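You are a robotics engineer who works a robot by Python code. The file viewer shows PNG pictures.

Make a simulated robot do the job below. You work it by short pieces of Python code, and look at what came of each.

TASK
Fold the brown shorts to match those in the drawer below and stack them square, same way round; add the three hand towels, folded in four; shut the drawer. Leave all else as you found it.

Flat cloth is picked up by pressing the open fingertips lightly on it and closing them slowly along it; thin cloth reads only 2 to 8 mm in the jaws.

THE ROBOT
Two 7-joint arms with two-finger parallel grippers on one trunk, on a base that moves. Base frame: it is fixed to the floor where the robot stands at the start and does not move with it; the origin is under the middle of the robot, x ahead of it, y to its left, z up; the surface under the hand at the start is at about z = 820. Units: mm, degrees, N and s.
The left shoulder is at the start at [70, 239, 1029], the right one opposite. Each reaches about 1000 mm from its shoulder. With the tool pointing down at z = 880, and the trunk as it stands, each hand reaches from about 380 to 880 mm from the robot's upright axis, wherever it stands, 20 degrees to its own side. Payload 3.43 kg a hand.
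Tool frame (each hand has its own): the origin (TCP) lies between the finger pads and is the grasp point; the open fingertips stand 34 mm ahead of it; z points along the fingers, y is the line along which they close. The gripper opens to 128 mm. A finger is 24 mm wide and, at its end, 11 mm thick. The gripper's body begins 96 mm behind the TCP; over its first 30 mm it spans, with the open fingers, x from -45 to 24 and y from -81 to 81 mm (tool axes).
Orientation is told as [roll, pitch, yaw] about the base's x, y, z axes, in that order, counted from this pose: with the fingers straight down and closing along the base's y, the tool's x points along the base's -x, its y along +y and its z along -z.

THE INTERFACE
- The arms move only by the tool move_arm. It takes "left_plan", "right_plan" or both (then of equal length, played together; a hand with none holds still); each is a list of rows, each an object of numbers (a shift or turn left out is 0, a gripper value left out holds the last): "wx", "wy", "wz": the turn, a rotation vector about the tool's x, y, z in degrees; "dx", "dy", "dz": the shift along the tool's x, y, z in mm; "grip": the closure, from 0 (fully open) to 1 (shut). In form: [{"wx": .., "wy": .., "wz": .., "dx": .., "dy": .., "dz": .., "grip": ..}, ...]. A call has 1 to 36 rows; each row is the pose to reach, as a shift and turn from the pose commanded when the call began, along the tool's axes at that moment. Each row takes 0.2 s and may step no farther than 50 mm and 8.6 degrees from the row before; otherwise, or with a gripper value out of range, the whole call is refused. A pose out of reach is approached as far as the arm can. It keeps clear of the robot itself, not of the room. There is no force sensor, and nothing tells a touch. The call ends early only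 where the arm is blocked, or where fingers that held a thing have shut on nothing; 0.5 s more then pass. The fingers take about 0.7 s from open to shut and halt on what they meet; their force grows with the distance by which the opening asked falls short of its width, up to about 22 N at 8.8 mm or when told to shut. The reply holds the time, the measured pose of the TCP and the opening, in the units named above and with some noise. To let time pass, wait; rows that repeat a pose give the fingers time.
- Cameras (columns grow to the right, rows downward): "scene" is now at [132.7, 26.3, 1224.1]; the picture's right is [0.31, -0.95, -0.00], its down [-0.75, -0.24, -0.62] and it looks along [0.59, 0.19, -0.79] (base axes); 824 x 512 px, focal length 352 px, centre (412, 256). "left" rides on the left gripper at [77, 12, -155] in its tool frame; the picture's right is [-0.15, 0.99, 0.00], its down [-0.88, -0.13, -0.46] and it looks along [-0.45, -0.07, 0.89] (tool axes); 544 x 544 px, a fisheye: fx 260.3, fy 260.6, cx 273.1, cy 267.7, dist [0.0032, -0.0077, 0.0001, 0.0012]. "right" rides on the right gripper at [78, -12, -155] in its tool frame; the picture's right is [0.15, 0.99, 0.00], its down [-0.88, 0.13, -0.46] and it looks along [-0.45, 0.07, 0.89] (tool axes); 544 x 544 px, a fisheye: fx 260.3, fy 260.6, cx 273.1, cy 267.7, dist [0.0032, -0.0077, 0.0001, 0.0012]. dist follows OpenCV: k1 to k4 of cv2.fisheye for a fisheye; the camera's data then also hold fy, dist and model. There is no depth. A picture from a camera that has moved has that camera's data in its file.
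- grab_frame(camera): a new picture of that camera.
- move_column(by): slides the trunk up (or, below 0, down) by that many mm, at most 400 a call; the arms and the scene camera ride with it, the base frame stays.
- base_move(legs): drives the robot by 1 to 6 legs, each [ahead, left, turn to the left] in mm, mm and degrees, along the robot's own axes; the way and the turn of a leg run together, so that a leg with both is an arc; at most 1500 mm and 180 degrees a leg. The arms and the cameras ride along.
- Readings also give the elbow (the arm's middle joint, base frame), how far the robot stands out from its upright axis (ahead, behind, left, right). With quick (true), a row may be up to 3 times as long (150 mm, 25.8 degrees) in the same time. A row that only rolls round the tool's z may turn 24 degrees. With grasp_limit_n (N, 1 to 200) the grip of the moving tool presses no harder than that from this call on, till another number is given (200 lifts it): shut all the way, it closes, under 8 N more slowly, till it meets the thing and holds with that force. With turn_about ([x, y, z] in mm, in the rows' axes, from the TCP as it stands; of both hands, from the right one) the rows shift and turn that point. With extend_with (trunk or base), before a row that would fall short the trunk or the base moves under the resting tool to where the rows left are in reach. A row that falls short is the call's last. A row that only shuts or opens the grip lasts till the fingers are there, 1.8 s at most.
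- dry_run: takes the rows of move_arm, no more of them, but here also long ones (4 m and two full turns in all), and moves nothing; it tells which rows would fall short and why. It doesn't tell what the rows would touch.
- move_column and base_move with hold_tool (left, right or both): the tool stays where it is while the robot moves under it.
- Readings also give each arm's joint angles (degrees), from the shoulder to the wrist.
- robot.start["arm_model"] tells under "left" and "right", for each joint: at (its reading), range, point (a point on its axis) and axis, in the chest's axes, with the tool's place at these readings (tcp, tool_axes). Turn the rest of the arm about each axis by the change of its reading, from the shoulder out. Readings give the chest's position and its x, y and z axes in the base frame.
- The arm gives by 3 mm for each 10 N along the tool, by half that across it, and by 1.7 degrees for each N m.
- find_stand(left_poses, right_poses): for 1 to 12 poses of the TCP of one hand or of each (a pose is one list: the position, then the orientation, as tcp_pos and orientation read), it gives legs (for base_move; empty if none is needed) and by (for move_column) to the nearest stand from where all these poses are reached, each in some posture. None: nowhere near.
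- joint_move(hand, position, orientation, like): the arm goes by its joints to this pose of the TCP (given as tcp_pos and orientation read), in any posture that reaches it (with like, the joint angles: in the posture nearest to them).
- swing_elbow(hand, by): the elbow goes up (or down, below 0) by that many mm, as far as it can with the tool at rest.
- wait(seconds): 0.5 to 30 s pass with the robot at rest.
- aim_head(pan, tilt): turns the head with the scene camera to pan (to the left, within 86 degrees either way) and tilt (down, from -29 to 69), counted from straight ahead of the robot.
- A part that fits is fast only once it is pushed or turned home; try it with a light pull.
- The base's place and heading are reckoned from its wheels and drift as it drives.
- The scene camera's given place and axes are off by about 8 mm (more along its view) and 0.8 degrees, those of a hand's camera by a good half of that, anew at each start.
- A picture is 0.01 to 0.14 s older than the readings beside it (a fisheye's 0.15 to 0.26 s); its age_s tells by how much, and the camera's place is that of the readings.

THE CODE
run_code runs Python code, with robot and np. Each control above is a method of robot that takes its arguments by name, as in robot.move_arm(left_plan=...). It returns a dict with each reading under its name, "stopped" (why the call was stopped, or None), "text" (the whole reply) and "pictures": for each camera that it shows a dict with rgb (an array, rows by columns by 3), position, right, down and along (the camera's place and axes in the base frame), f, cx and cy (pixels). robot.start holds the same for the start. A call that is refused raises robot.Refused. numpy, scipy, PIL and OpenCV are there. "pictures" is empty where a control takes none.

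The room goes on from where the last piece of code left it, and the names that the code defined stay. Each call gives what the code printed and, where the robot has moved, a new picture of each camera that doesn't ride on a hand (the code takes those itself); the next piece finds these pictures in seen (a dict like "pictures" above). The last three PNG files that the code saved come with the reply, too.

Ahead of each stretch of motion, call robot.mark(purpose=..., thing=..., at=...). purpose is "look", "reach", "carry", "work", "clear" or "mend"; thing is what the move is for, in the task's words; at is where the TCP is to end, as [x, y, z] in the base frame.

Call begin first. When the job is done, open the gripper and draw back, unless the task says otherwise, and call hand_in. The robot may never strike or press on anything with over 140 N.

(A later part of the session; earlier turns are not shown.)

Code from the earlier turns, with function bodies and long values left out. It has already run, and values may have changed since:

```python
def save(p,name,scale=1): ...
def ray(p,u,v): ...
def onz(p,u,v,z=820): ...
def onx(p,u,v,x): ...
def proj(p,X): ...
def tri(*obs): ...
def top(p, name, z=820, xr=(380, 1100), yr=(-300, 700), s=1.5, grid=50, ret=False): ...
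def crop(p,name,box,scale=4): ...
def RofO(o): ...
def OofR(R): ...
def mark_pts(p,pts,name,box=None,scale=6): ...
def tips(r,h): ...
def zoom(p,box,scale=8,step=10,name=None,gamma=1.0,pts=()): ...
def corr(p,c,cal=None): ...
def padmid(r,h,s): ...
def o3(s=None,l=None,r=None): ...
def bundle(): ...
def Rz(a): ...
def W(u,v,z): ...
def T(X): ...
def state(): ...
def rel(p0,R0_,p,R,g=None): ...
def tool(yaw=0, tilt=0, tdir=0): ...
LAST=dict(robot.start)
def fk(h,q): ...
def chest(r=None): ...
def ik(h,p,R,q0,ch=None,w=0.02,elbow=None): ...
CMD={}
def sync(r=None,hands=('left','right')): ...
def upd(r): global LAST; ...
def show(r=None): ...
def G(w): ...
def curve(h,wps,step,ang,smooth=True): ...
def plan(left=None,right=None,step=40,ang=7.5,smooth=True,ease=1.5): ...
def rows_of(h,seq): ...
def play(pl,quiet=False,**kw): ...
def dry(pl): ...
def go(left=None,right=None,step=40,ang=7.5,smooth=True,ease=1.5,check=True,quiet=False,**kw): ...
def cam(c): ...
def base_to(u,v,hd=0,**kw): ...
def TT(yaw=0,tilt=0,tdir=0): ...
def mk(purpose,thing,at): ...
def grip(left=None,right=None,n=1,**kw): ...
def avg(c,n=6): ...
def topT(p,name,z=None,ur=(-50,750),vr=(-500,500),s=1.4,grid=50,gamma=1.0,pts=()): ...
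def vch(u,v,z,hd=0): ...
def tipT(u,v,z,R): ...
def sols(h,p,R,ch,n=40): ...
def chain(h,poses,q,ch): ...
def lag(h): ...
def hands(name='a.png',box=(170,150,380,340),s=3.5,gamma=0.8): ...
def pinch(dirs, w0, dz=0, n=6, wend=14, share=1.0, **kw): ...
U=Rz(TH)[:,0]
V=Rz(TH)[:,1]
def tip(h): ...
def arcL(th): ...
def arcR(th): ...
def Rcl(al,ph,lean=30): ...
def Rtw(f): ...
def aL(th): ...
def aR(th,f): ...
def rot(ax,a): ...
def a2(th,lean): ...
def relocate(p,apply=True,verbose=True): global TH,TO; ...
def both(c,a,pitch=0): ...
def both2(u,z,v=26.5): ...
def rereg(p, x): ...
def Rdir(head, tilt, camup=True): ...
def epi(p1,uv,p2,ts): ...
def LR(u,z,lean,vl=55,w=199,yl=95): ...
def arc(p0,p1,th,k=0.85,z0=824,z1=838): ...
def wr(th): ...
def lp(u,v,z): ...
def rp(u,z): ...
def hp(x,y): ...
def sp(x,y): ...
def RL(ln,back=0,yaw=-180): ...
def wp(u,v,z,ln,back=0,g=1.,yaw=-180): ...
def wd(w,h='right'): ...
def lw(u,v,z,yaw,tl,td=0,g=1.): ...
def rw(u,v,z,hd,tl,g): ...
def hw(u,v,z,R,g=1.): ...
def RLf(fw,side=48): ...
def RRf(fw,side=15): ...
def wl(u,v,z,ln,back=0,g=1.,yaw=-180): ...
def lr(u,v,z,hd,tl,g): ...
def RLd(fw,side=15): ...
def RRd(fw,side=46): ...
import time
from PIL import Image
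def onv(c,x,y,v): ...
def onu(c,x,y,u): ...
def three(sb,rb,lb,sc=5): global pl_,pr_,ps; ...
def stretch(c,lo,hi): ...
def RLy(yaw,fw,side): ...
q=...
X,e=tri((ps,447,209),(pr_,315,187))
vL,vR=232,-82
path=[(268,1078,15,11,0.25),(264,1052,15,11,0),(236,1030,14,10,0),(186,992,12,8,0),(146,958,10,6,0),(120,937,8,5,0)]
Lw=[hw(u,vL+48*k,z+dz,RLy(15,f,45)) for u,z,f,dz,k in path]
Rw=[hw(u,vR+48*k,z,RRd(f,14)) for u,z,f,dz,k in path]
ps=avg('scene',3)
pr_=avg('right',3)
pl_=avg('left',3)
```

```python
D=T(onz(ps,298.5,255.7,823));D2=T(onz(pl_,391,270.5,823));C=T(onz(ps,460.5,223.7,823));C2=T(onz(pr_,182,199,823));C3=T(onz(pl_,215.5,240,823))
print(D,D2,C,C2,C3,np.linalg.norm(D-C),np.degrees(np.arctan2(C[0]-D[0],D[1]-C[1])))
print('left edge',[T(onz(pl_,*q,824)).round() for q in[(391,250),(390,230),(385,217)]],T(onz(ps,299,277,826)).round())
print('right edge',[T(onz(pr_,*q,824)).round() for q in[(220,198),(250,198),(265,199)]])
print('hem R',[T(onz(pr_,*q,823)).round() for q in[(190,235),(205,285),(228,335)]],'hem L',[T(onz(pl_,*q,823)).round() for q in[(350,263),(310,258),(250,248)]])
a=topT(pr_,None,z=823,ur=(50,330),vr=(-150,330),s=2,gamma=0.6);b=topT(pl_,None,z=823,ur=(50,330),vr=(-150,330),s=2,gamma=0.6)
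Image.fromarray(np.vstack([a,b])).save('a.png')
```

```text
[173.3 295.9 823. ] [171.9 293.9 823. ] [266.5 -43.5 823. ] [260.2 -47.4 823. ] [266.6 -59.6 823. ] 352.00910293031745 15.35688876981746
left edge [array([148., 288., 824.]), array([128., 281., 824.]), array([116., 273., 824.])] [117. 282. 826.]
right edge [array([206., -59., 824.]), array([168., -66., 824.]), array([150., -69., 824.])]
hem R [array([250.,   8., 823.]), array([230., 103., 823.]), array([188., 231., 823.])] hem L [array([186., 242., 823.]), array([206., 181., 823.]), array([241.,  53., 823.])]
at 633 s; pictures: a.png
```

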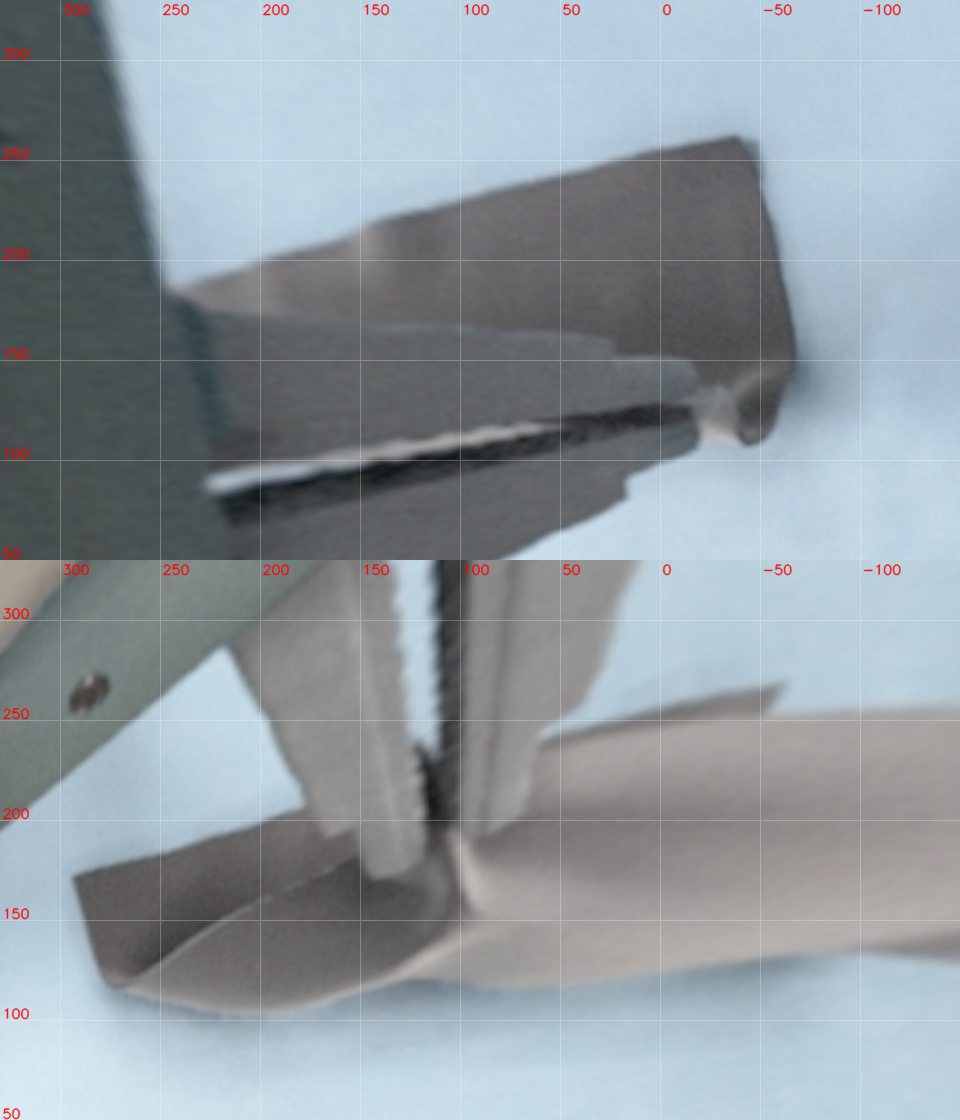

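```python
sk=15;nn=np.array([np.cos(np.radians(sk)),np.sin(np.radians(sk))]);mm=np.array([-nn[1],nn[0]]);C0=np.array([262.,-46])
def P2(a,b): return C0+a*nn+b*mm
def ab(X): d=np.asarray(X)[:2]-C0;return np.array([d@nn,d@mm]).round()
def Lg(a,b,z,fw,side=45,g=1.,yaw=15): return hw(*P2(a,b),z,Rz(sk)@RLy(yaw,fw,side),g)
def Rg_(a,b,z,fw,side=26,g=1.): return hw(*P2(a,b),z,Rz(sk)@RRd(fw,side),g)
Lw=[Lg(-102,318,930,4),Lg(-136,330,905,4)];Rw=[Rg_(-143,10,936,5,20),Rg_(-140,17,935,4)]
pl=plan(left=Lw,right=Rw,step=14,ang=4,ease=2)
print([round(np.linalg.norm((a[0]+a[1][:,2]*34)-(b[0]+b[1][:,2]*34))) for a,b in zip(pl['left'],pl['right'])])
if dry(pl):
    mk('work','hand towel (grey): first fold',Lw[-1][0]);play(pl);time.sleep(0.5)
    ps=avg('scene',3);pr_=avg('right',3);pl_=avg('left',3)
    Image.fromarray(np.hstack([zoom(pl_,(120,100,420,400),2.6,20,gamma=0.6),zoom(pr_,(120,100,420,400),2.6,20,gamma=0.6)])).save('a.png')
    zoom(ps,(260,180,540,340),5,20,'b.png',gamma=0.5)
```

```text
[313, 312, 311, 311, 311, 311, 311, 312, 314, 314]
left T [ 38.7 260.5 929.1] o [-45.    6.8  25.4] w 5.2 q [ 103.   70. -122.  134.   90.  -28.   85.] elbowT [-187.  694. 1202.]
right T [124.8 -80.1 965.3] o [ -4.4 -25.8 107.1] w 4.7 q [ 111.   44. -120.  112.  -62.   51.  127.] elbowT [ -44. -453. 1282.]
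t 635.6 baseT [-429.3   59.7] 0.4 chest z 1178.7 stopped None
at 636 s; pictures: scene, a.png, b.png
```

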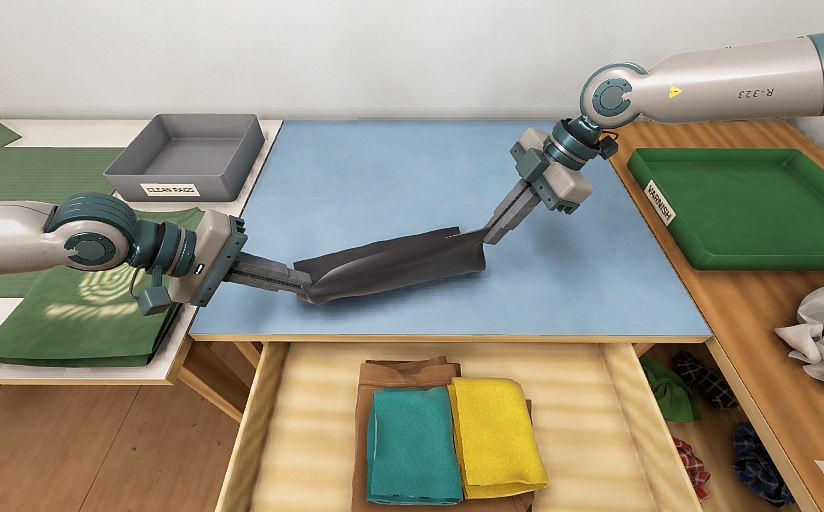

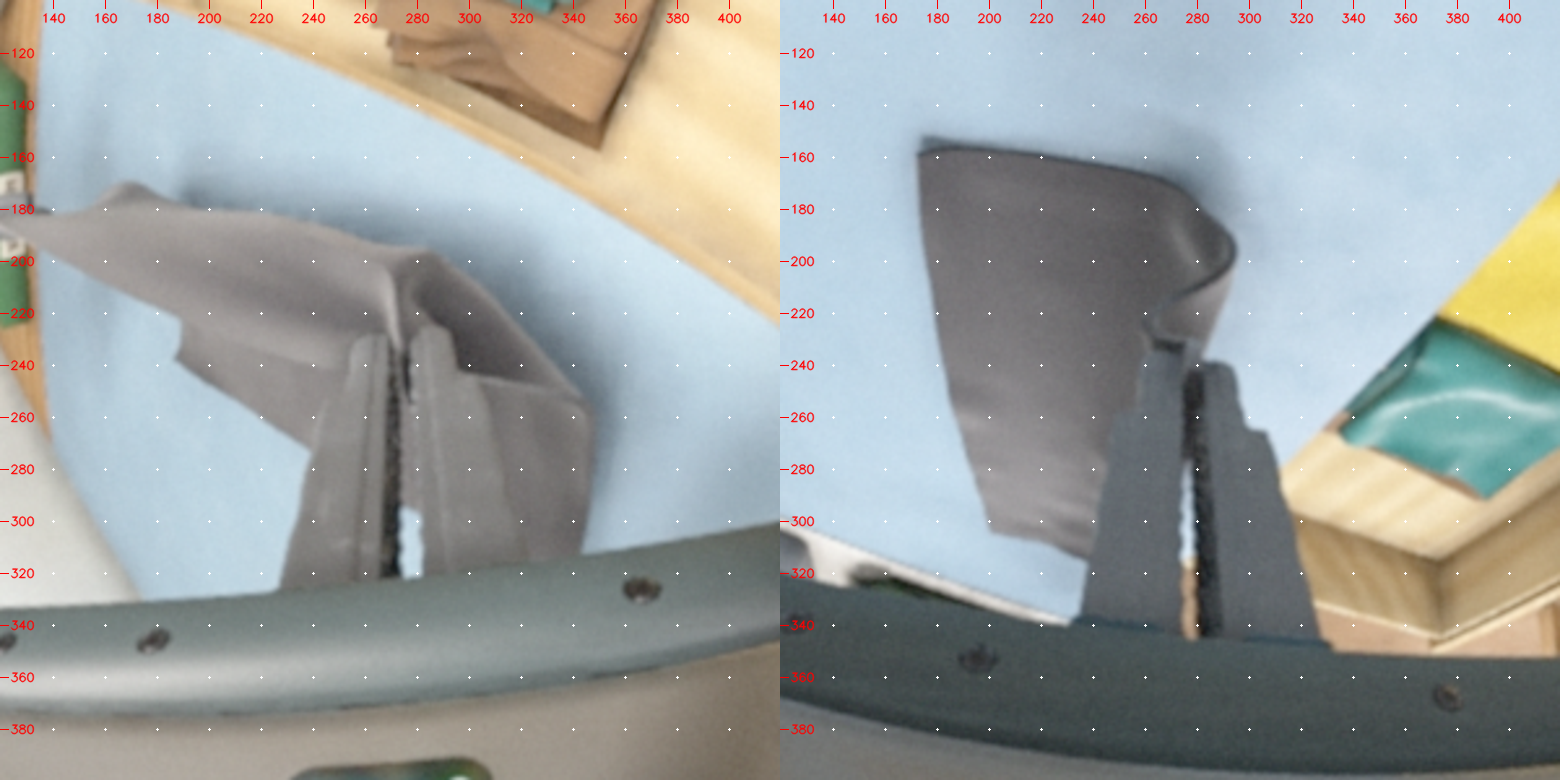

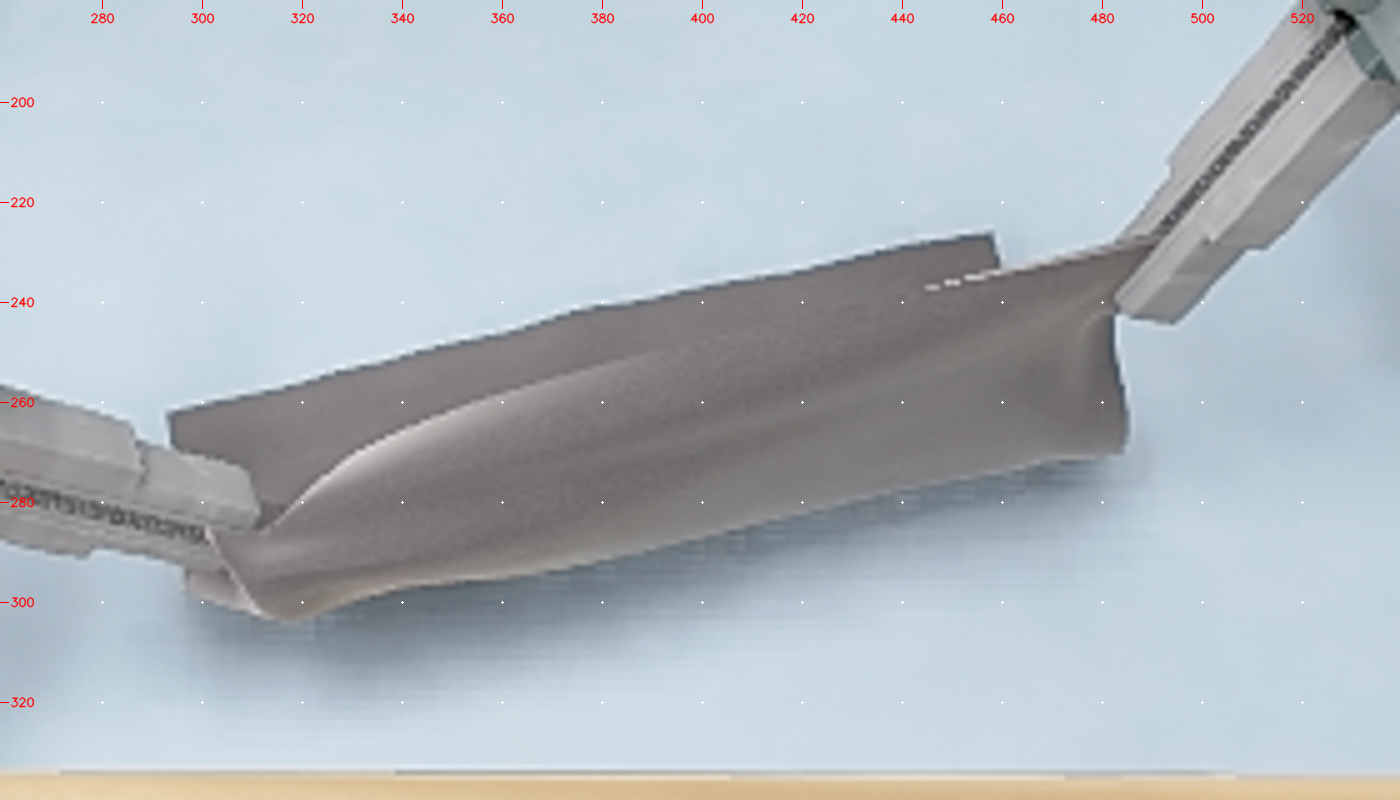

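```python
D=T(onz(ps,293,262,823));C=T(onz(ps,458.3,226.3,823));C2=T(onz(pr_,172.5,158,823))
print(D,C,C2,np.linalg.norm(D-C),np.degrees(np.arctan2(C[0]-D[0],D[1]-C[1])))
X,e=tri((ps,297,297),(pl_,346,256));print('left liftoff',T(X),e,np.linalg.norm(T(X)-D))
X,e=tri((ps,316,304),(pl_,283,195));print('left ridge',T(X),e)
X,e=tri((ps,458.3,226.3),(pr_,172.5,158));print('C',T(X),e)
X,e=tri((ps,484.5,269),(pr_,280,177));print('R roll',T(X),e)
print('right edge',[T(onz(pr_,*q,824)).round() for q in[(220,159),(250,164),(268,169)]])
print('hem',[T(onz(ps,*q,823)).round() for q in[(330,253),(375,242),(420,233)]])
ps=avg('scene',8);pl_=avg('left',8)
q=dict(pl_);q['rgb']=stretch(np.asarray(pl_['rgb']),50,190)
a=zoom(q,(220,170,370,320),6,10)
q=dict(ps);q['rgb']=stretch(np.asarray(ps['rgb']),10,130)
b=zoom(q,(285,245,360,320),12,10,gamma=0.8)
Image.fromarray(np.hstack([a,b])).save('a.png')
for h in CMD: print(h,T(CMD[h][0]+CMD[h][1][:,2]*34))
```

```text
[157.9 304.3 823. ] [259.9 -38.3 823. ] [254.2 -31.7 823. ] 357.45640683354276 16.589135959300197
left liftoff [ 61.1 271.5 839.3] [1.8, 1.8] 103.47398035434898
left ridge [ 17.5 218.5 889.2] [0.2, 0.2]
C [251.8 -37.1 830.7] [0.4, 0.4]
R roll [130.2 -74.1 841. ] [3.6, 3.6]
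right edge [array([199., -53., 824.]), array([166., -61., 824.]), array([146., -64., 824.])]
hem [array([182., 233., 823.]), array([213., 142., 823.]), array([239.,  46., 823.])]
left [ 45.2 237.6 905. ]
right [122.4 -65.8 935. ]
at 636 s; pictures: a.png
```

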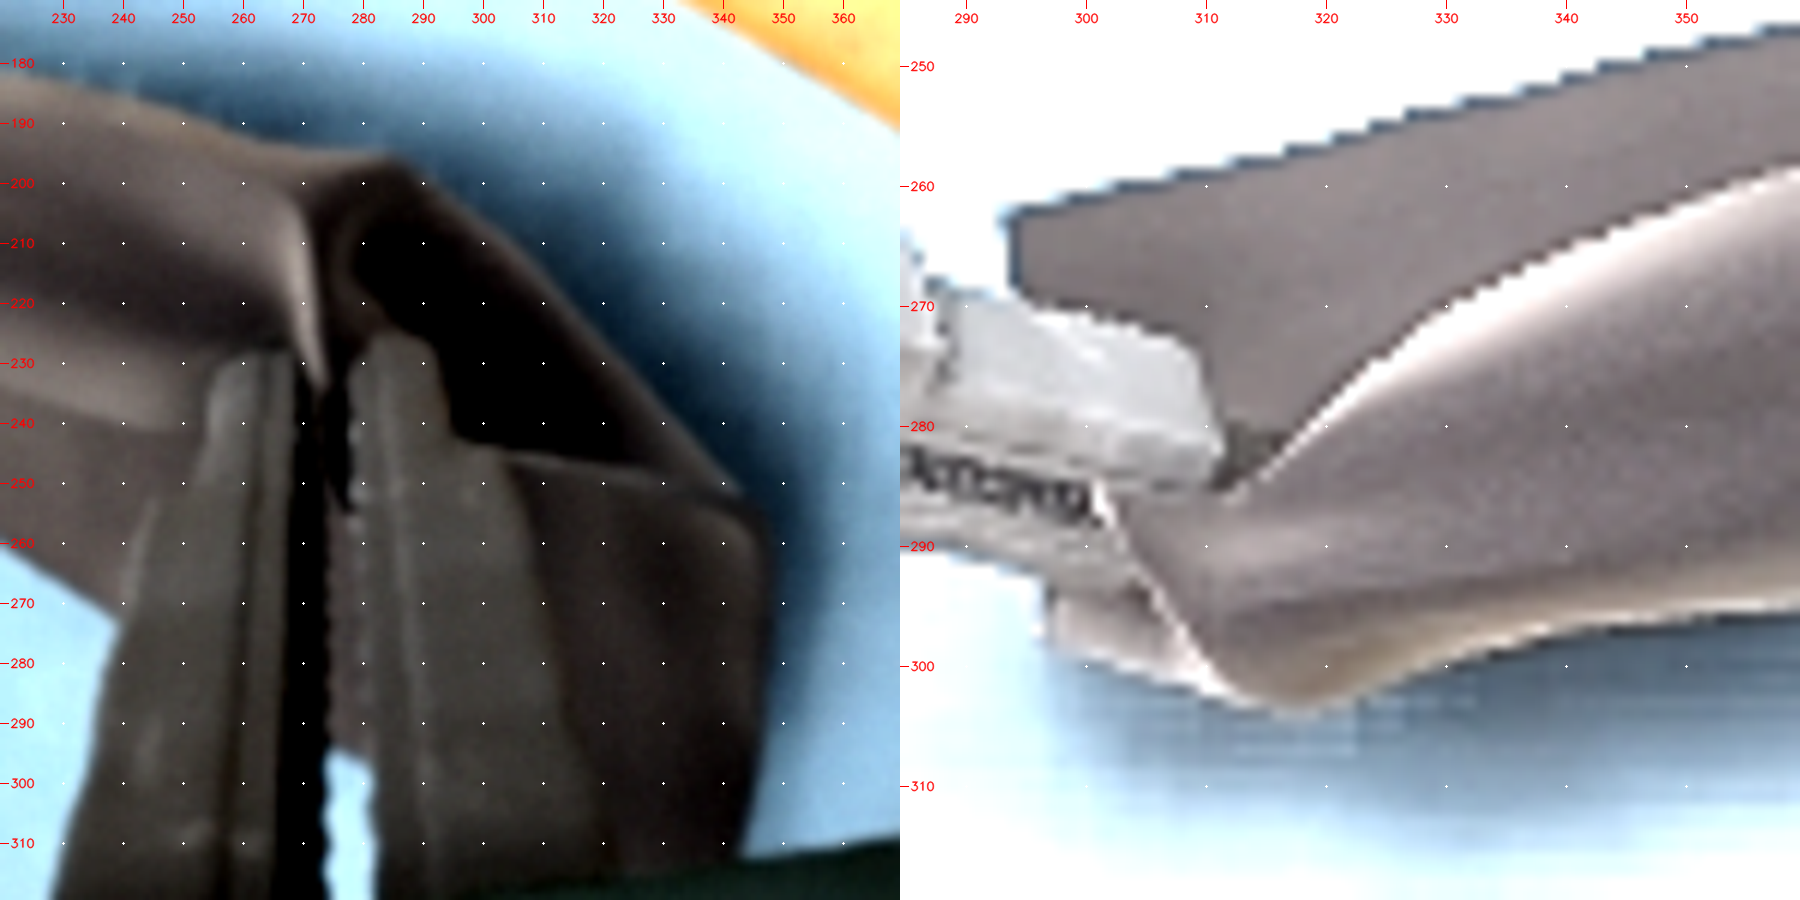

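```python
sk=16.2;nn=np.array([np.cos(np.radians(sk)),np.sin(np.radians(sk))]);mm=np.array([-nn[1],nn[0]]);C0=np.array([254.,-35])
print([ab(T(CMD[h][0]+CMD[h][1][:,2]*34)) for h in('left','right')],ab(D))
Lw=[Lg(-128,328,886,0),Lg(-102,331,877,-6),Lg(-72,333,862,-12),Lg(-47,333,846,-18)]
Rw=[Rg_(-116,15,917,-3),Rg_(-86,18,892,-11),Rg_(-56,20,867,-19),Rg_(-31,20,846,-27)]
pl=plan(left=Lw,right=Rw,step=14,ang=4,ease=2)
print([round(np.linalg.norm((a[0]+a[1][:,2]*34)-(b[0]+b[1][:,2]*34))) for a,b in zip(pl['left'],pl['right'])],wd(Rw[-1]),wd(Lw[-1],'left'))
if dry(pl):
    mk('work','hand towel (grey): first fold',Lw[-1][0]);play(pl);time.sleep(0.5)
    ps=avg('scene',3);pr_=avg('right',3);pl_=avg('left',3)
    Image.fromarray(np.hstack([zoom(pl_,(120,100,420,400),2.6,20,gamma=0.6),zoom(pr_,(120,100,420,400),2.6,20,gamma=0.6)])).save('a.png')
    zoom(ps,(260,180,540,340),5,20,'b.png',gamma=0.5)
```

```text
[array([-124.,  320.]), array([-135.,    7.])] [  2. 353.]
[314, 314, 315, 315, 314, 314, 314, 314, 313, 313, 313, 313, 313] 733 537
left T [116.7 296.9 868.5] o [-40.5  28.1  27.8] w 5.2 q [  89.   61. -112.  105.  135.  -44.   51.] elbowT [-130.  664. 1160.]
right T [236.9 -34.5 873.2] o [ 29.6 -23.2  93.8] w 4.7 q [  90.   14. -116.   50.  -40.   90.  107.] elbowT [  66. -255. 1165.]
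t 638.7 baseT [-429.4   59.6] 0.4 chest z 1175.0 stopped None
at 639 s; pictures: scene, a.png, b.png
```

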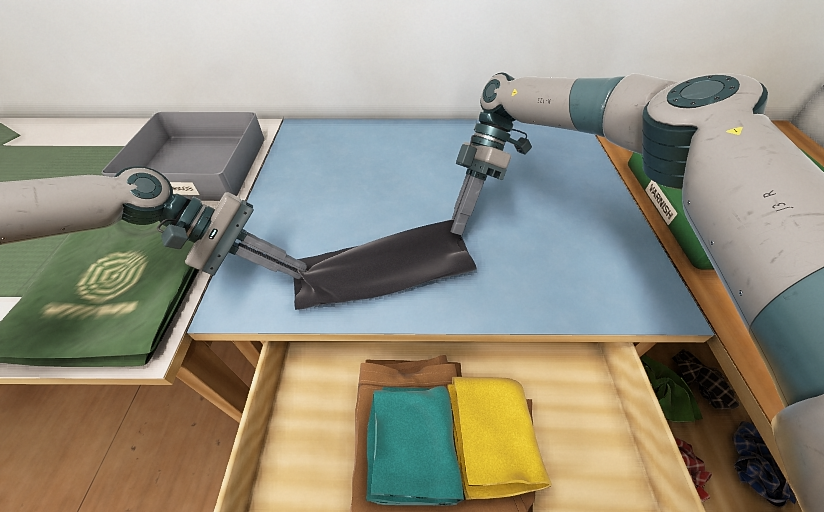

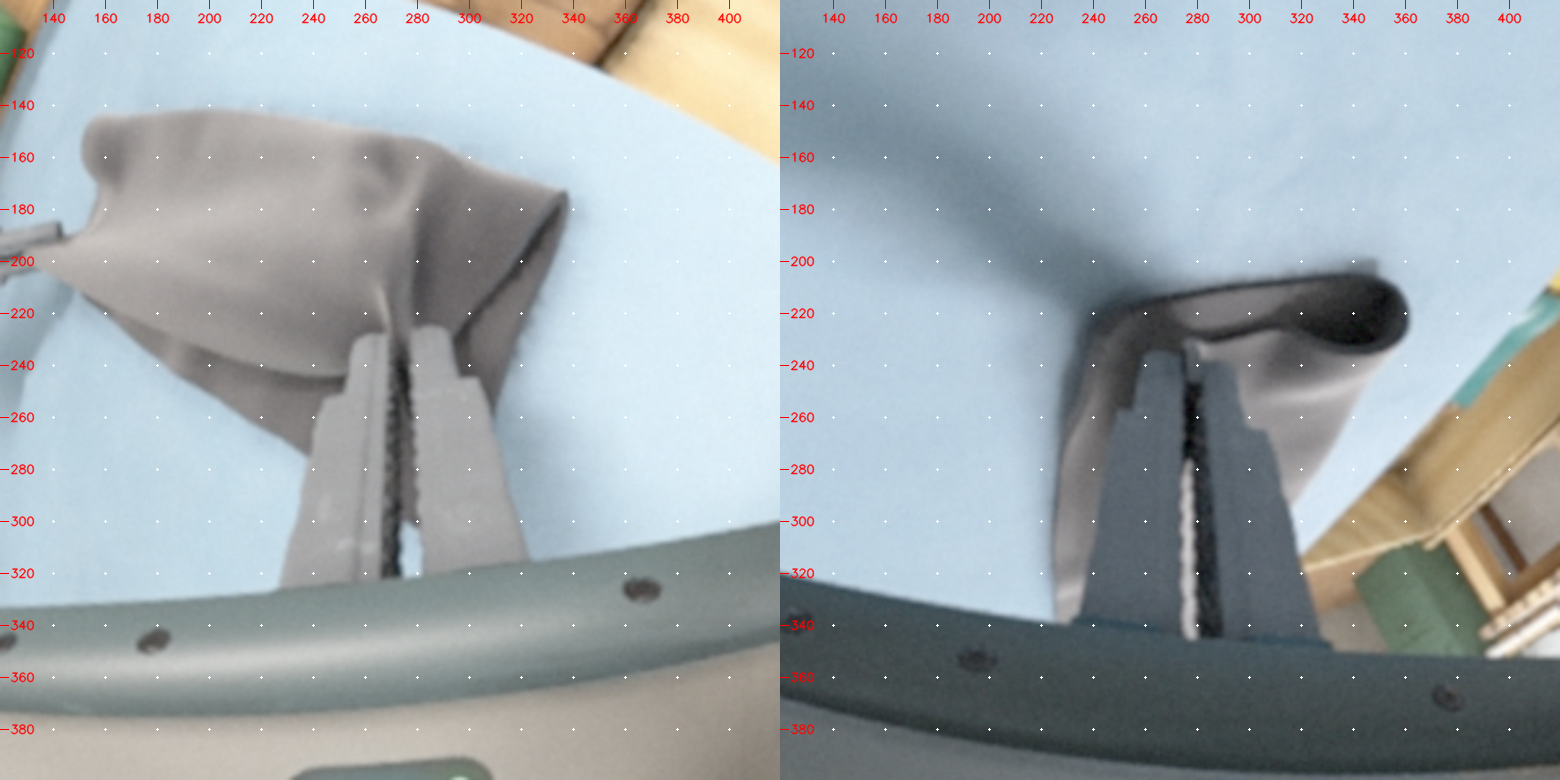

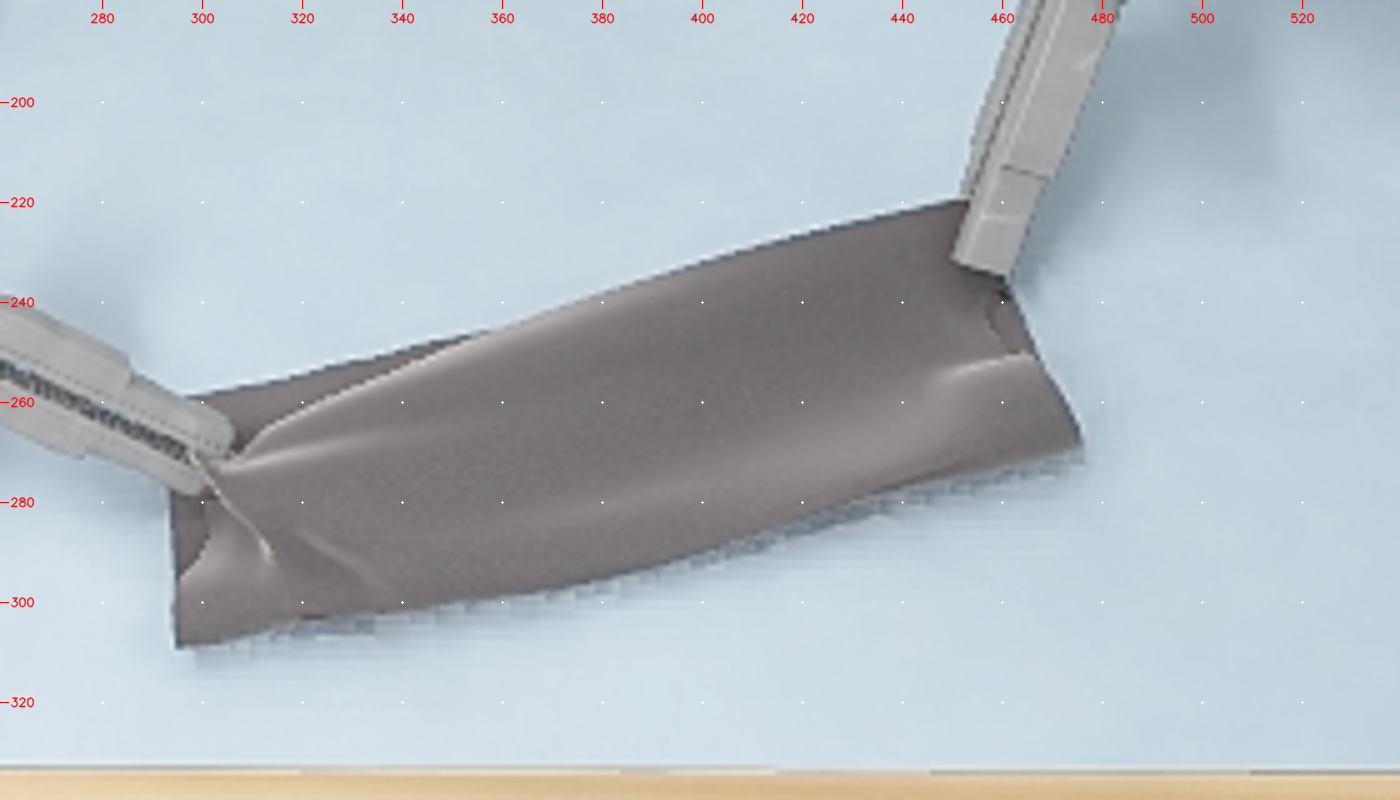

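```python
X,e=tri((ps,294.7,309),(pl_,337,174));print('L fold',T(X),ab(T(X)),e)
X,e=tri((ps,476,268.5),(pr_,357,211));print('R fold',T(X),ab(T(X)),e)
print('R apex',[ab(T(onz(pr_,361,222,z))) for z in(830,836,842)],'C',ab(T(onz(pr_,239,221,824))))
print('hem',[ab(T(onz(ps,*q,823))) for q in[(297,259),(330,251.5),(355,246)]])
print('fold',[ab(T(onz(ps,*q,830))) for q in[(320,303),(370,297),(410,287),(440,277)]])
print('top hem',[ab(T(onz(ps,*q,855))) for q in[(312,266),(335,255),(360,245),(410,228),(452,219.5)]])
print([ab(T(CMD[h][0]+CMD[h][1][:,2]*34)) for h in('left','right')])
```

```text
L fold [ 45.4 273.6 826.7] [-114.  355.] [1.6, 1.6]
R fold [134.1 -60.6 830.6] [-122.    9.] [0.5, 0.5]
R apex [array([-137.,   28.]), array([-129.,   20.]), array([-120.,   13.])] C [-7.  2.]
hem [array([  5., 344.]), array([  7., 277.]), array([  7., 225.])]
fold [array([-118.,  310.]), array([-130.,  220.]), array([-129.,  144.]), array([-122.,   82.])]
top hem [array([-49., 312.]), array([-34., 267.]), array([-22., 216.]), array([ -4., 109.]), array([-5., 17.])]
[array([-47., 333.]), array([-31.,  20.])]
at 639 s; pictures: none, as the robot has not moved
```

```python
Lw=[Lg(-45,334,848,-18,g=G(20)),Lg(-36,346,856,-18,g=G(30)),Lg(-22,372,885,-14,g=G(36)),Lg(-20,385,935,-6,side=35,g=G(44),yaw=5)]
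Rw=[Rg_(-27,20,847,-27,g=G(20)),Rg_(-10,16,852,-27,g=G(28)),Rg_(6,0,880,-18,g=G(32)),Rg_(-25,-110,950,0,side=36,g=G(36))]
pl=plan(left=Lw,right=Rw,step=20,ang=6,ease=2)
if dry(pl):
    mk('clear','hand towel (grey)',Lw[-1][0]);play(pl);time.sleep(0.5)
    ps=avg('scene',4);pl_=avg('left',3)
    zoom(pl_,(120,100,420,330),4,20,'a.png',gamma=0.6)
    topT(ps,'t.png',z=827,ur=(0,320),vr=(-120,360),s=3,gamma=0.5)
```

```text
left T [125.5 349.2 961.9] o [-34.8   9.1  20.3] w 42.4 q [ 104.   67. -111.  110.  120.  -54.   54.] elbowT [-166.  683. 1214.]
right T [ 266.9 -166.2  977.3] o [  0.1 -36.  106.3] w 34.8 q [  99.   40. -110.   69.  -42.   75.   93.] elbowT [  -8. -425. 1224.]
t 641.9 baseT [-429.3   59.7] 0.4 chest z 1178.3 stopped None
at 642 s; pictures: scene, a.png, t.png
```

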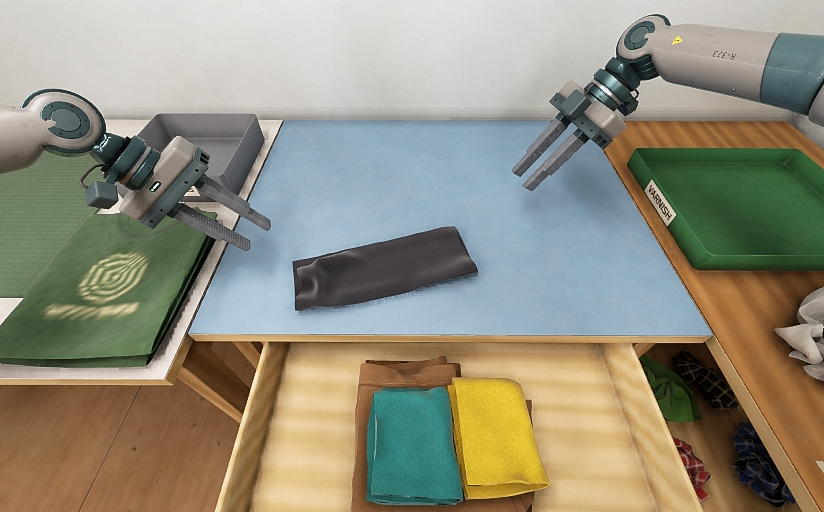

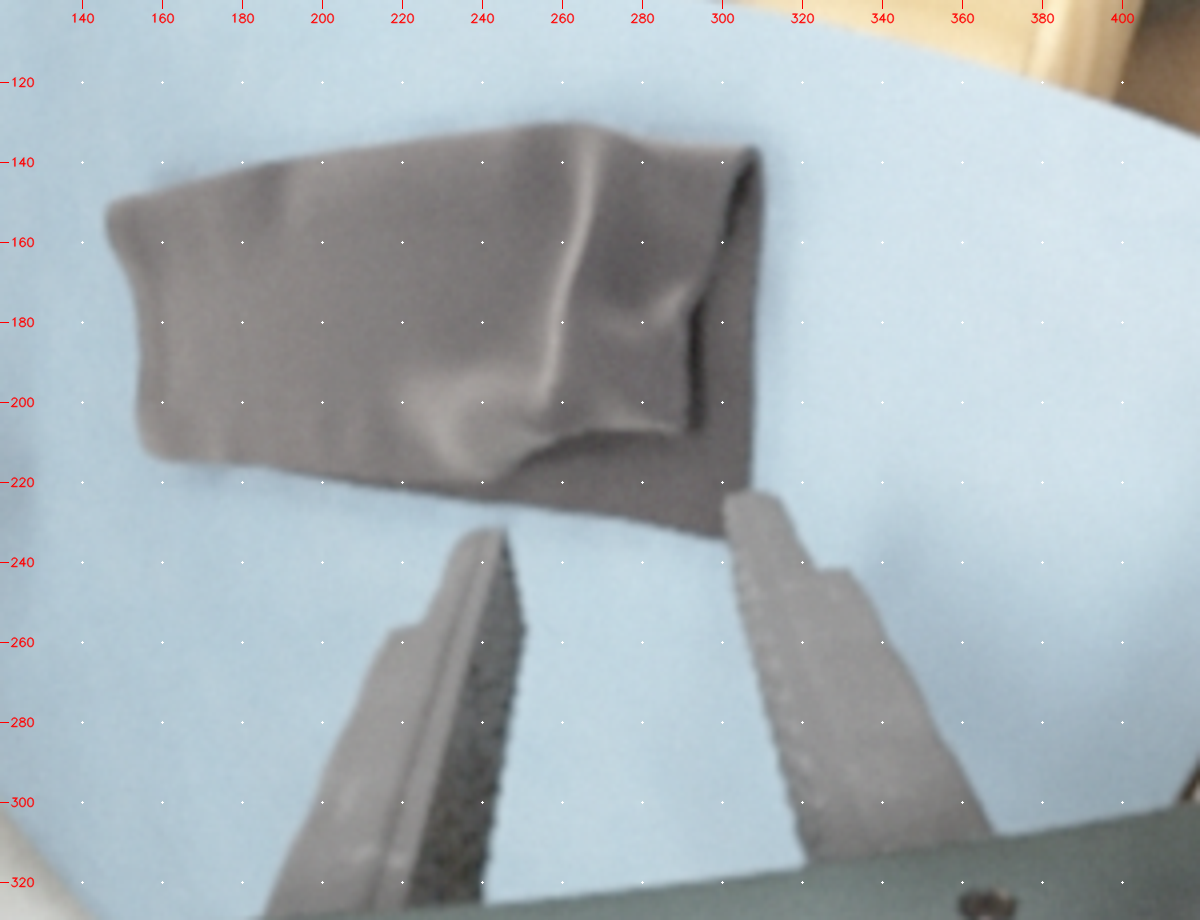

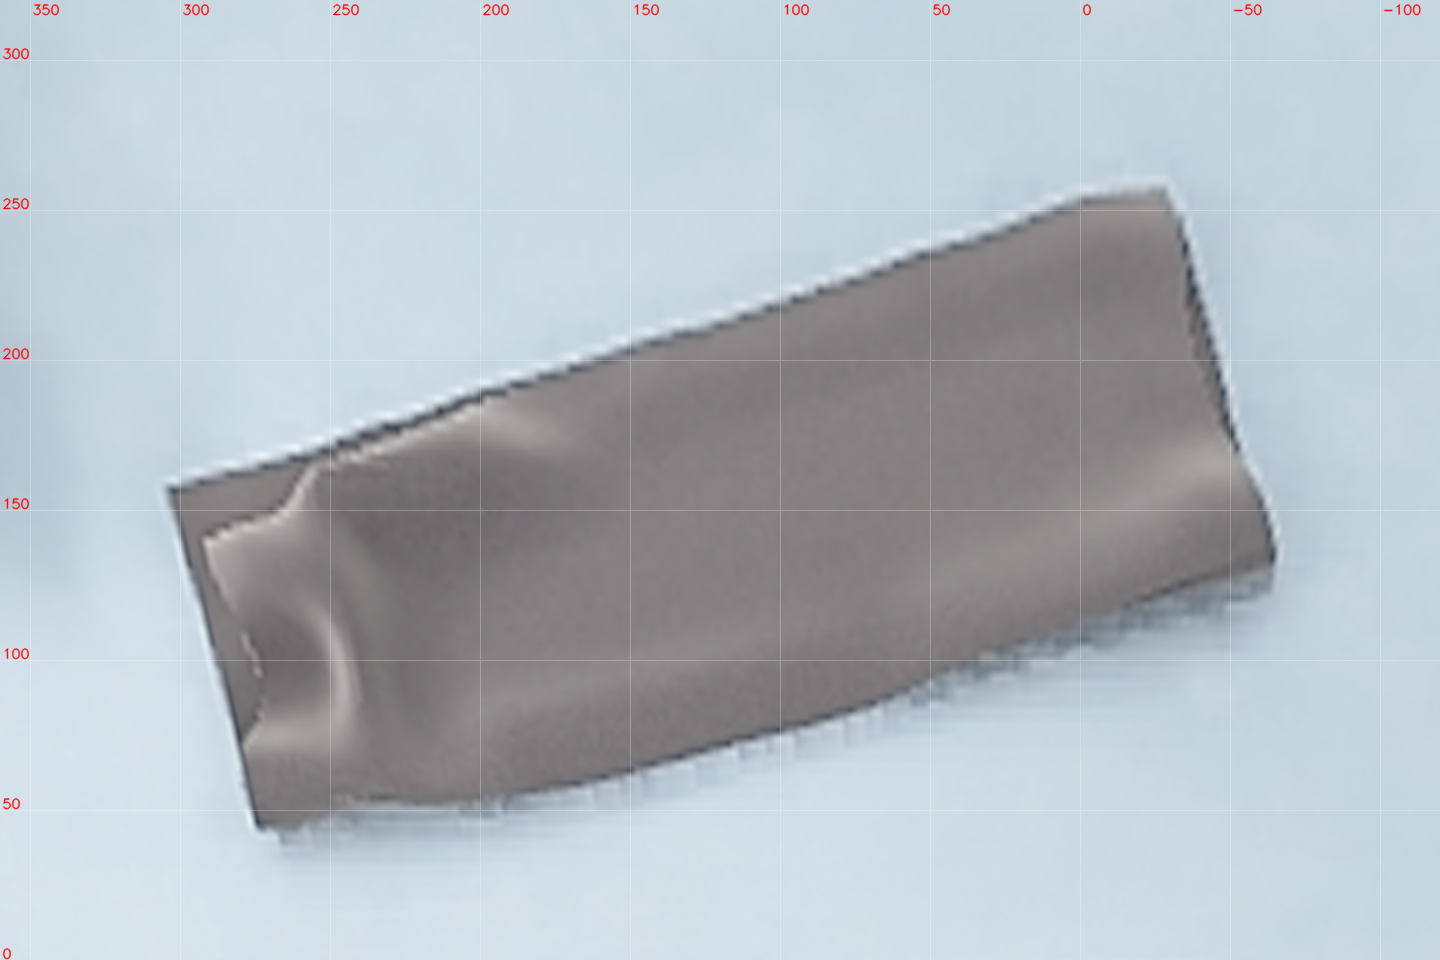

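```python
Rg=Rz(16)@rot(U,6)@TT(0,2,0)
E=np.array([193,-46.]);Pc=E+20*mm
Lw=[hw(150,190,925,Rz(16)@rot(U,-18)@TT(2,2,0),G(46)),hw(178,35,895,Rz(16)@rot(U,0)@TT(0,2,0),G(48)),hw(*(Pc-3*mm),858,Rg,G(48))]
Rw=[hw(215,-225,975,Rz(8)@RRd(12,34),G(36)),hw(165,-270,985,RRd(22,28),G(36)),hw(140,-285,985,RRd(28,24),G(36))]
print([wd(w,'left') for w in Lw],[wd(w) for w in Rw])
mk('reach','hand towel (grey)',tipT(*Pc,822,Rg))
go(left=Lw,right=Rw,step=38,ang=7.5)
pl_=avg('left',4)
zoom(pl_,(150,110,400,340),4,10,'a.png',gamma=0.5)
topT(pl_,'t.png',z=826,ur=(100,290),vr=(-110,60),s=4,grid=20,gamma=0.5);
```

```text
[479, 593, 657] [585, 486, 440]
left T [188.5 -33.4 892. ] o [ 5.9 -2.  15.9] w 48.4 q [ 102.   -6. -118.   74.  109.  -72.   89.] elbowT [  57.  231. 1255.]
right T [ 126.4 -298.7 1012.7] o [-30.1 -20.9 101.8] w 34.8 q [ 117.   79. -116.  122.  -85.   52.  126.] elbowT [-251. -593. 1215.]
t 645.9 baseT [-429.4   59.6] 0.4 chest z 1178.4 stopped None
at 646 s; pictures: scene, a.png, t.png
```

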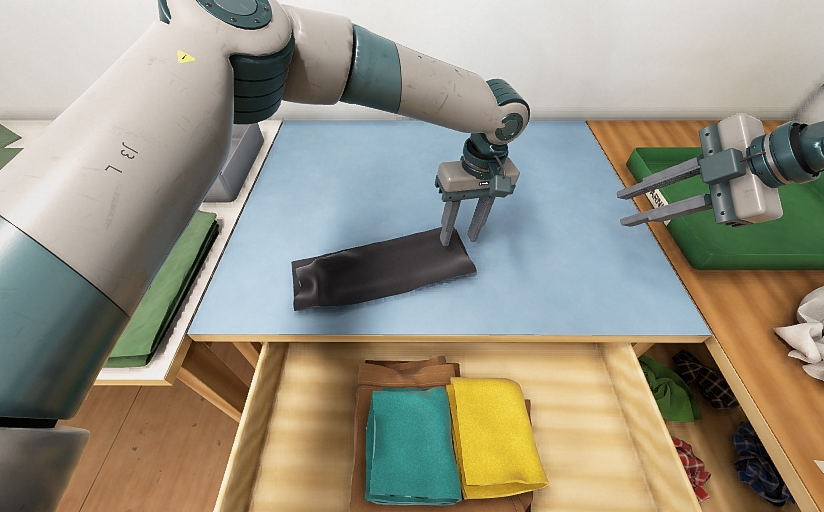

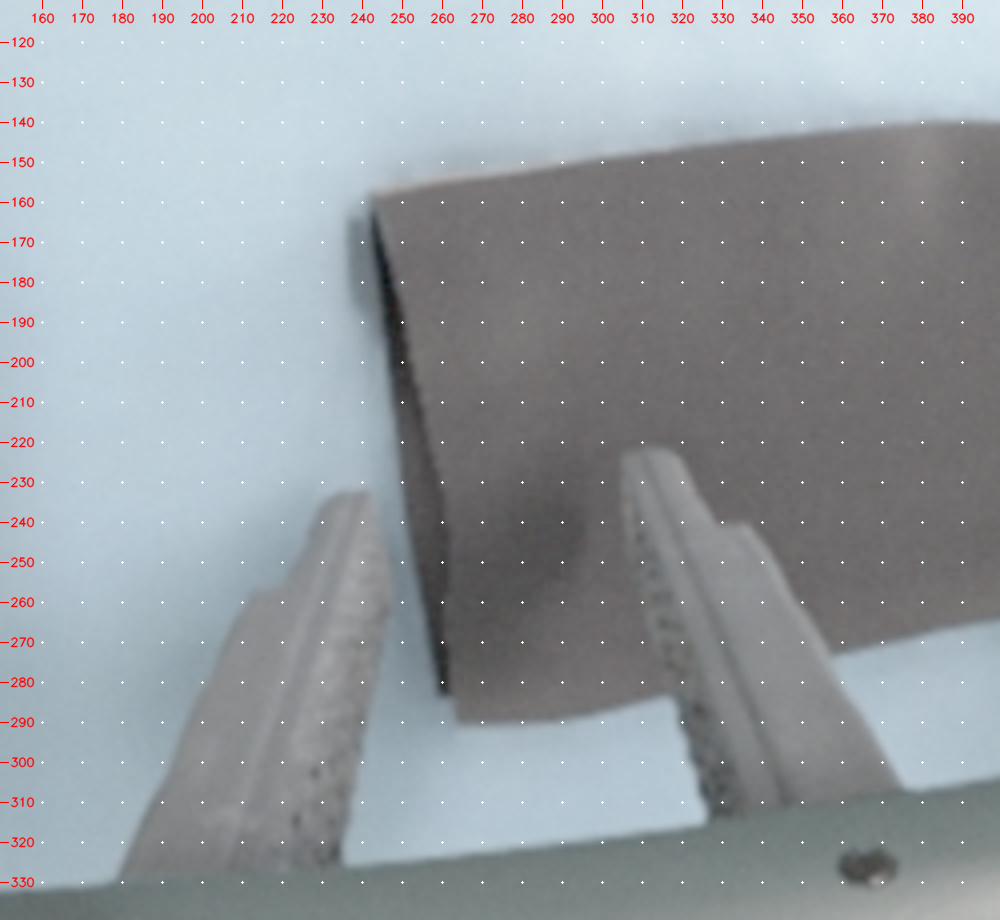

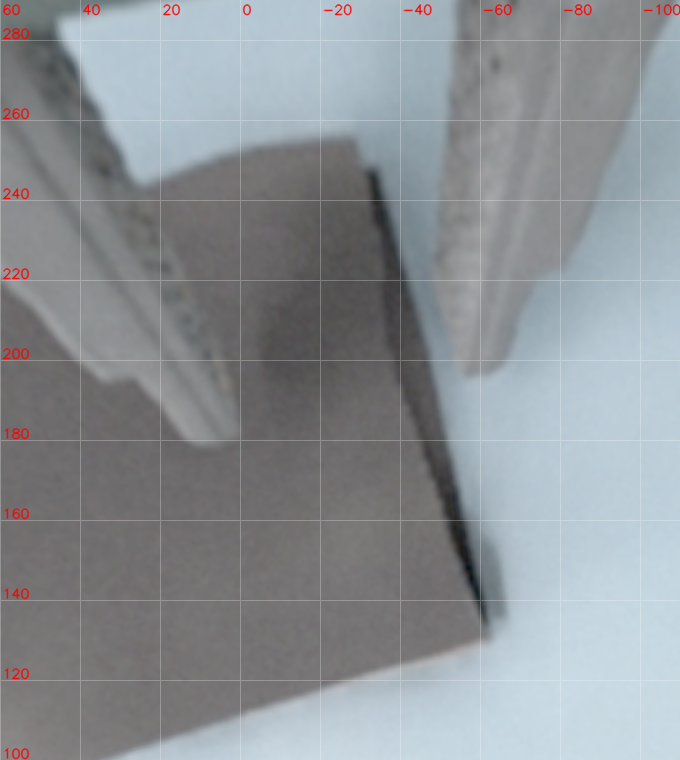

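```python
Pc=np.array([193,-49.])+21.5*mm
go(left=[hw(*Pc,822.4,Rg,G(50))],step=18,quiet=True);print(lag('left'),LAST['left_grip_width'])
p0=avg('left',2)
d=Rg[:,1]*(1 if Rg[:,1]@V>0 else -1)
mk('work','hand towel (grey)',CMD['left'][0]+d*22)
pinch({'left':d},50,n=6,wend=17)
print(lag('left'),LAST['left_grip_width'])
p1=avg('left',3)
Image.fromarray(np.hstack([zoom(p0,(170,120,400,340),3.3,0,gamma=0.5),zoom(p1,(170,120,400,340),3.3,0,gamma=0.5)])).save('a.png')
ps=avg('scene',3);zoom(ps,(280,190,520,320),5.5,10,'b.png',gamma=0.5);
```

```text
[0.6 0.7 2.3] 48.1
[ 0.3 -0.6  1.9] 8.6
at 649 s; pictures: scene, a.png, b.png
```

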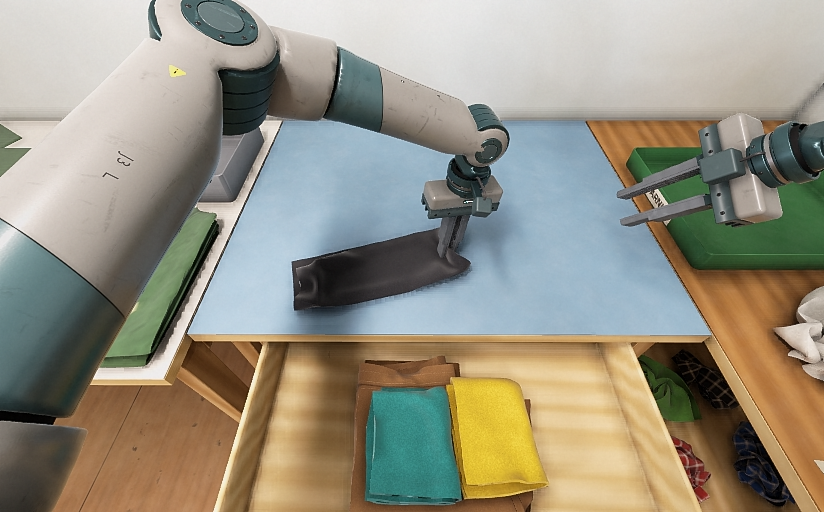

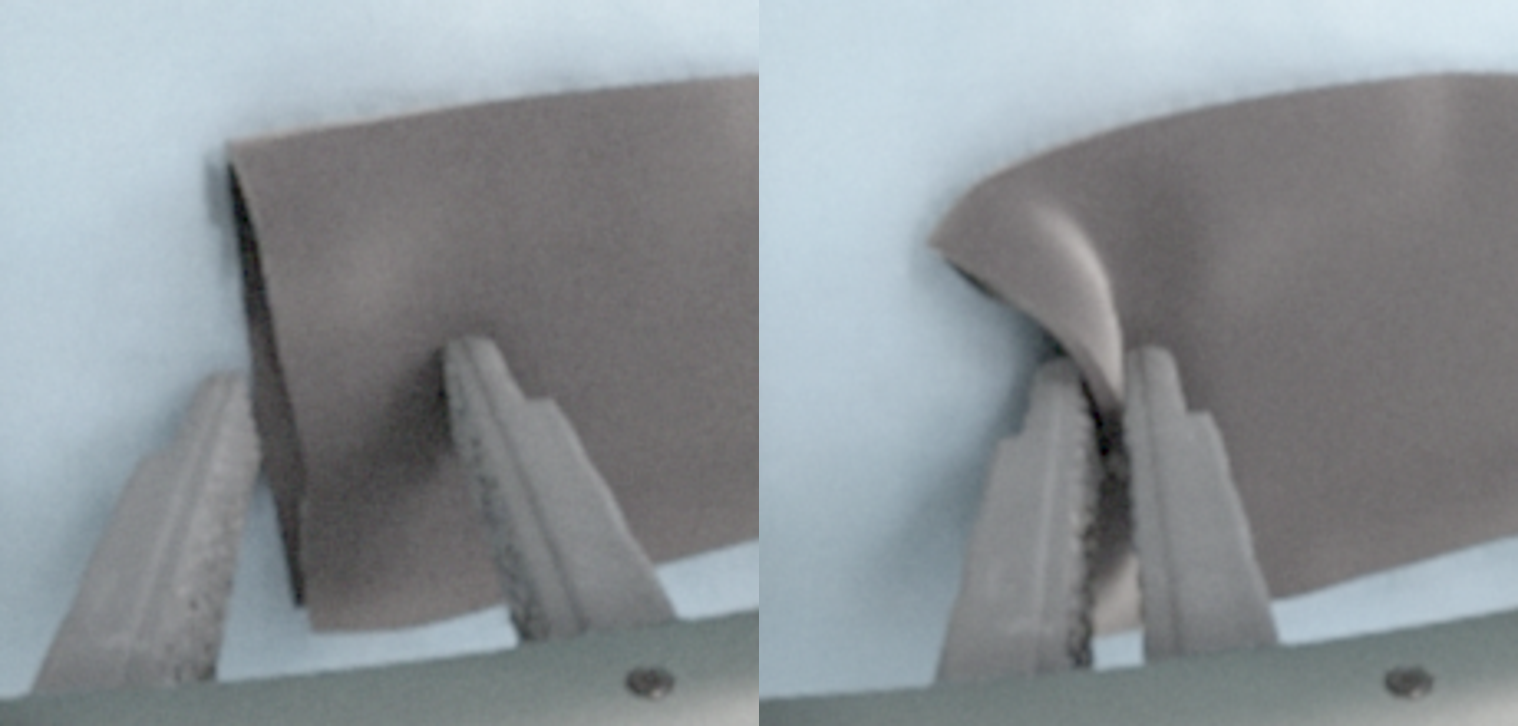

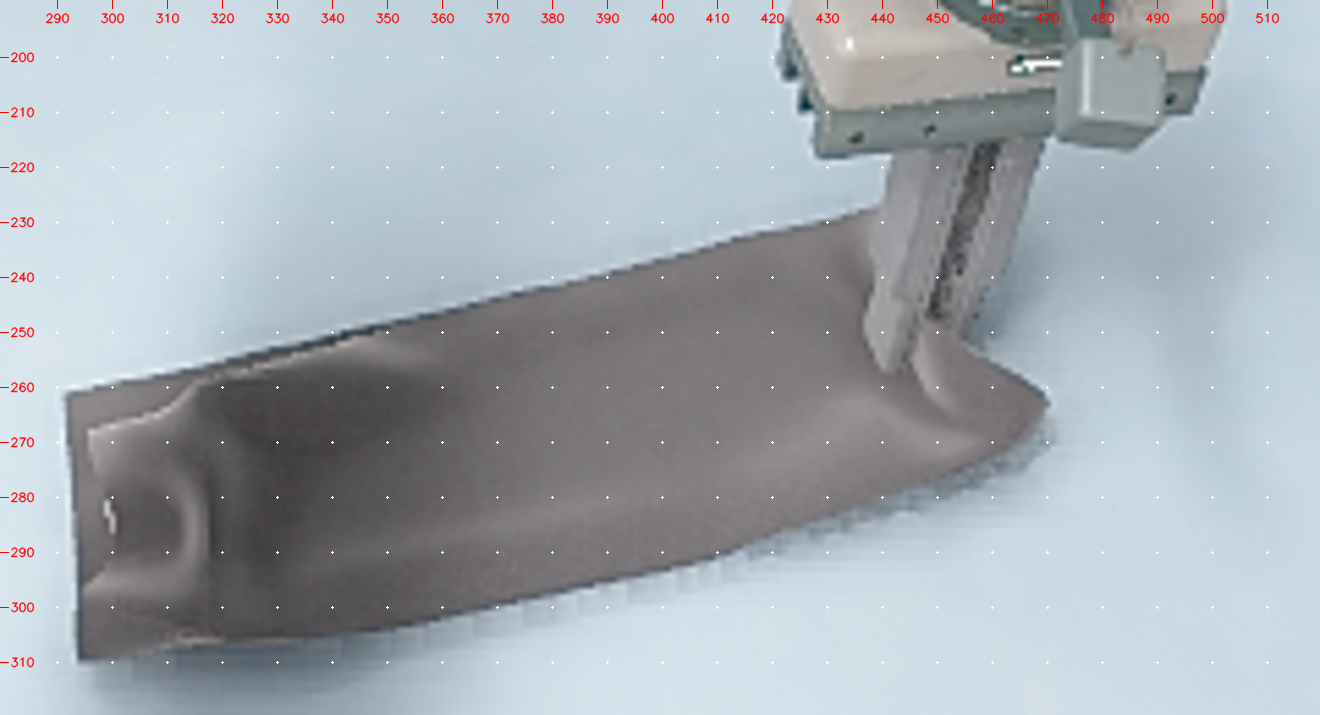

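```python
t0=T(CMD['left'][0]+CMD['left'][1][:,2]*34);print(t0)
def Rw_(yaw,ln=0,fw=0): return Rz(yaw)@rot(U,ln)@rot(V,-fw)@TT(0,0,0)
way=[hw(*(t0[:2]+12*mm),878,Rw_(16,4,2)),hw(*(t0[:2]+75*mm),975,Rw_(15,0,2)),hw(160,150,1075,Rw_(9,0,2)),hw(190,205,1165,Rw_(0,0,2))]
print([wd(w,'left') for w in way])
mk('carry','hand towel (grey)',tipT(-138,45,765,Rw_(0,-42)))
go(left=way,step=28,ang=6,ease=2.5)
time.sleep(1.5)
ps=avg('scene',2);pl_=avg('left',2);pr_=avg('right',2)
zoom(ps,(220,30,450,290),4,10,'b.png',gamma=0.5)
Image.fromarray(np.hstack([zoom(pl_,(150,100,400,350),3,0,gamma=0.6),zoom(pr_,(150,200,400,450),3,0,gamma=0.6)])).save('a.png')
```

```text
[180.8  -6.8 824.8]
[621, 564, 551, 596]
left T [ 189.5  205.9 1198.8] o [ 0.3 -1.9  0.2] w 7.8 q [ 126.   27. -106.   87.  119.  -92.   56.] elbowT [ -34.  470. 1401.]
right T [ 126.4 -298.6 1012.7] o [-30.1 -20.9 101.9] w 34.8 q [ 117.   79. -115.  122.  -84.   52.  125.] elbowT [-252. -593. 1214.]
t 654.1 baseT [-429.4   59.6] 0.4 chest z 1177.5 stopped None
at 656 s; pictures: scene, b.png, a.png
```

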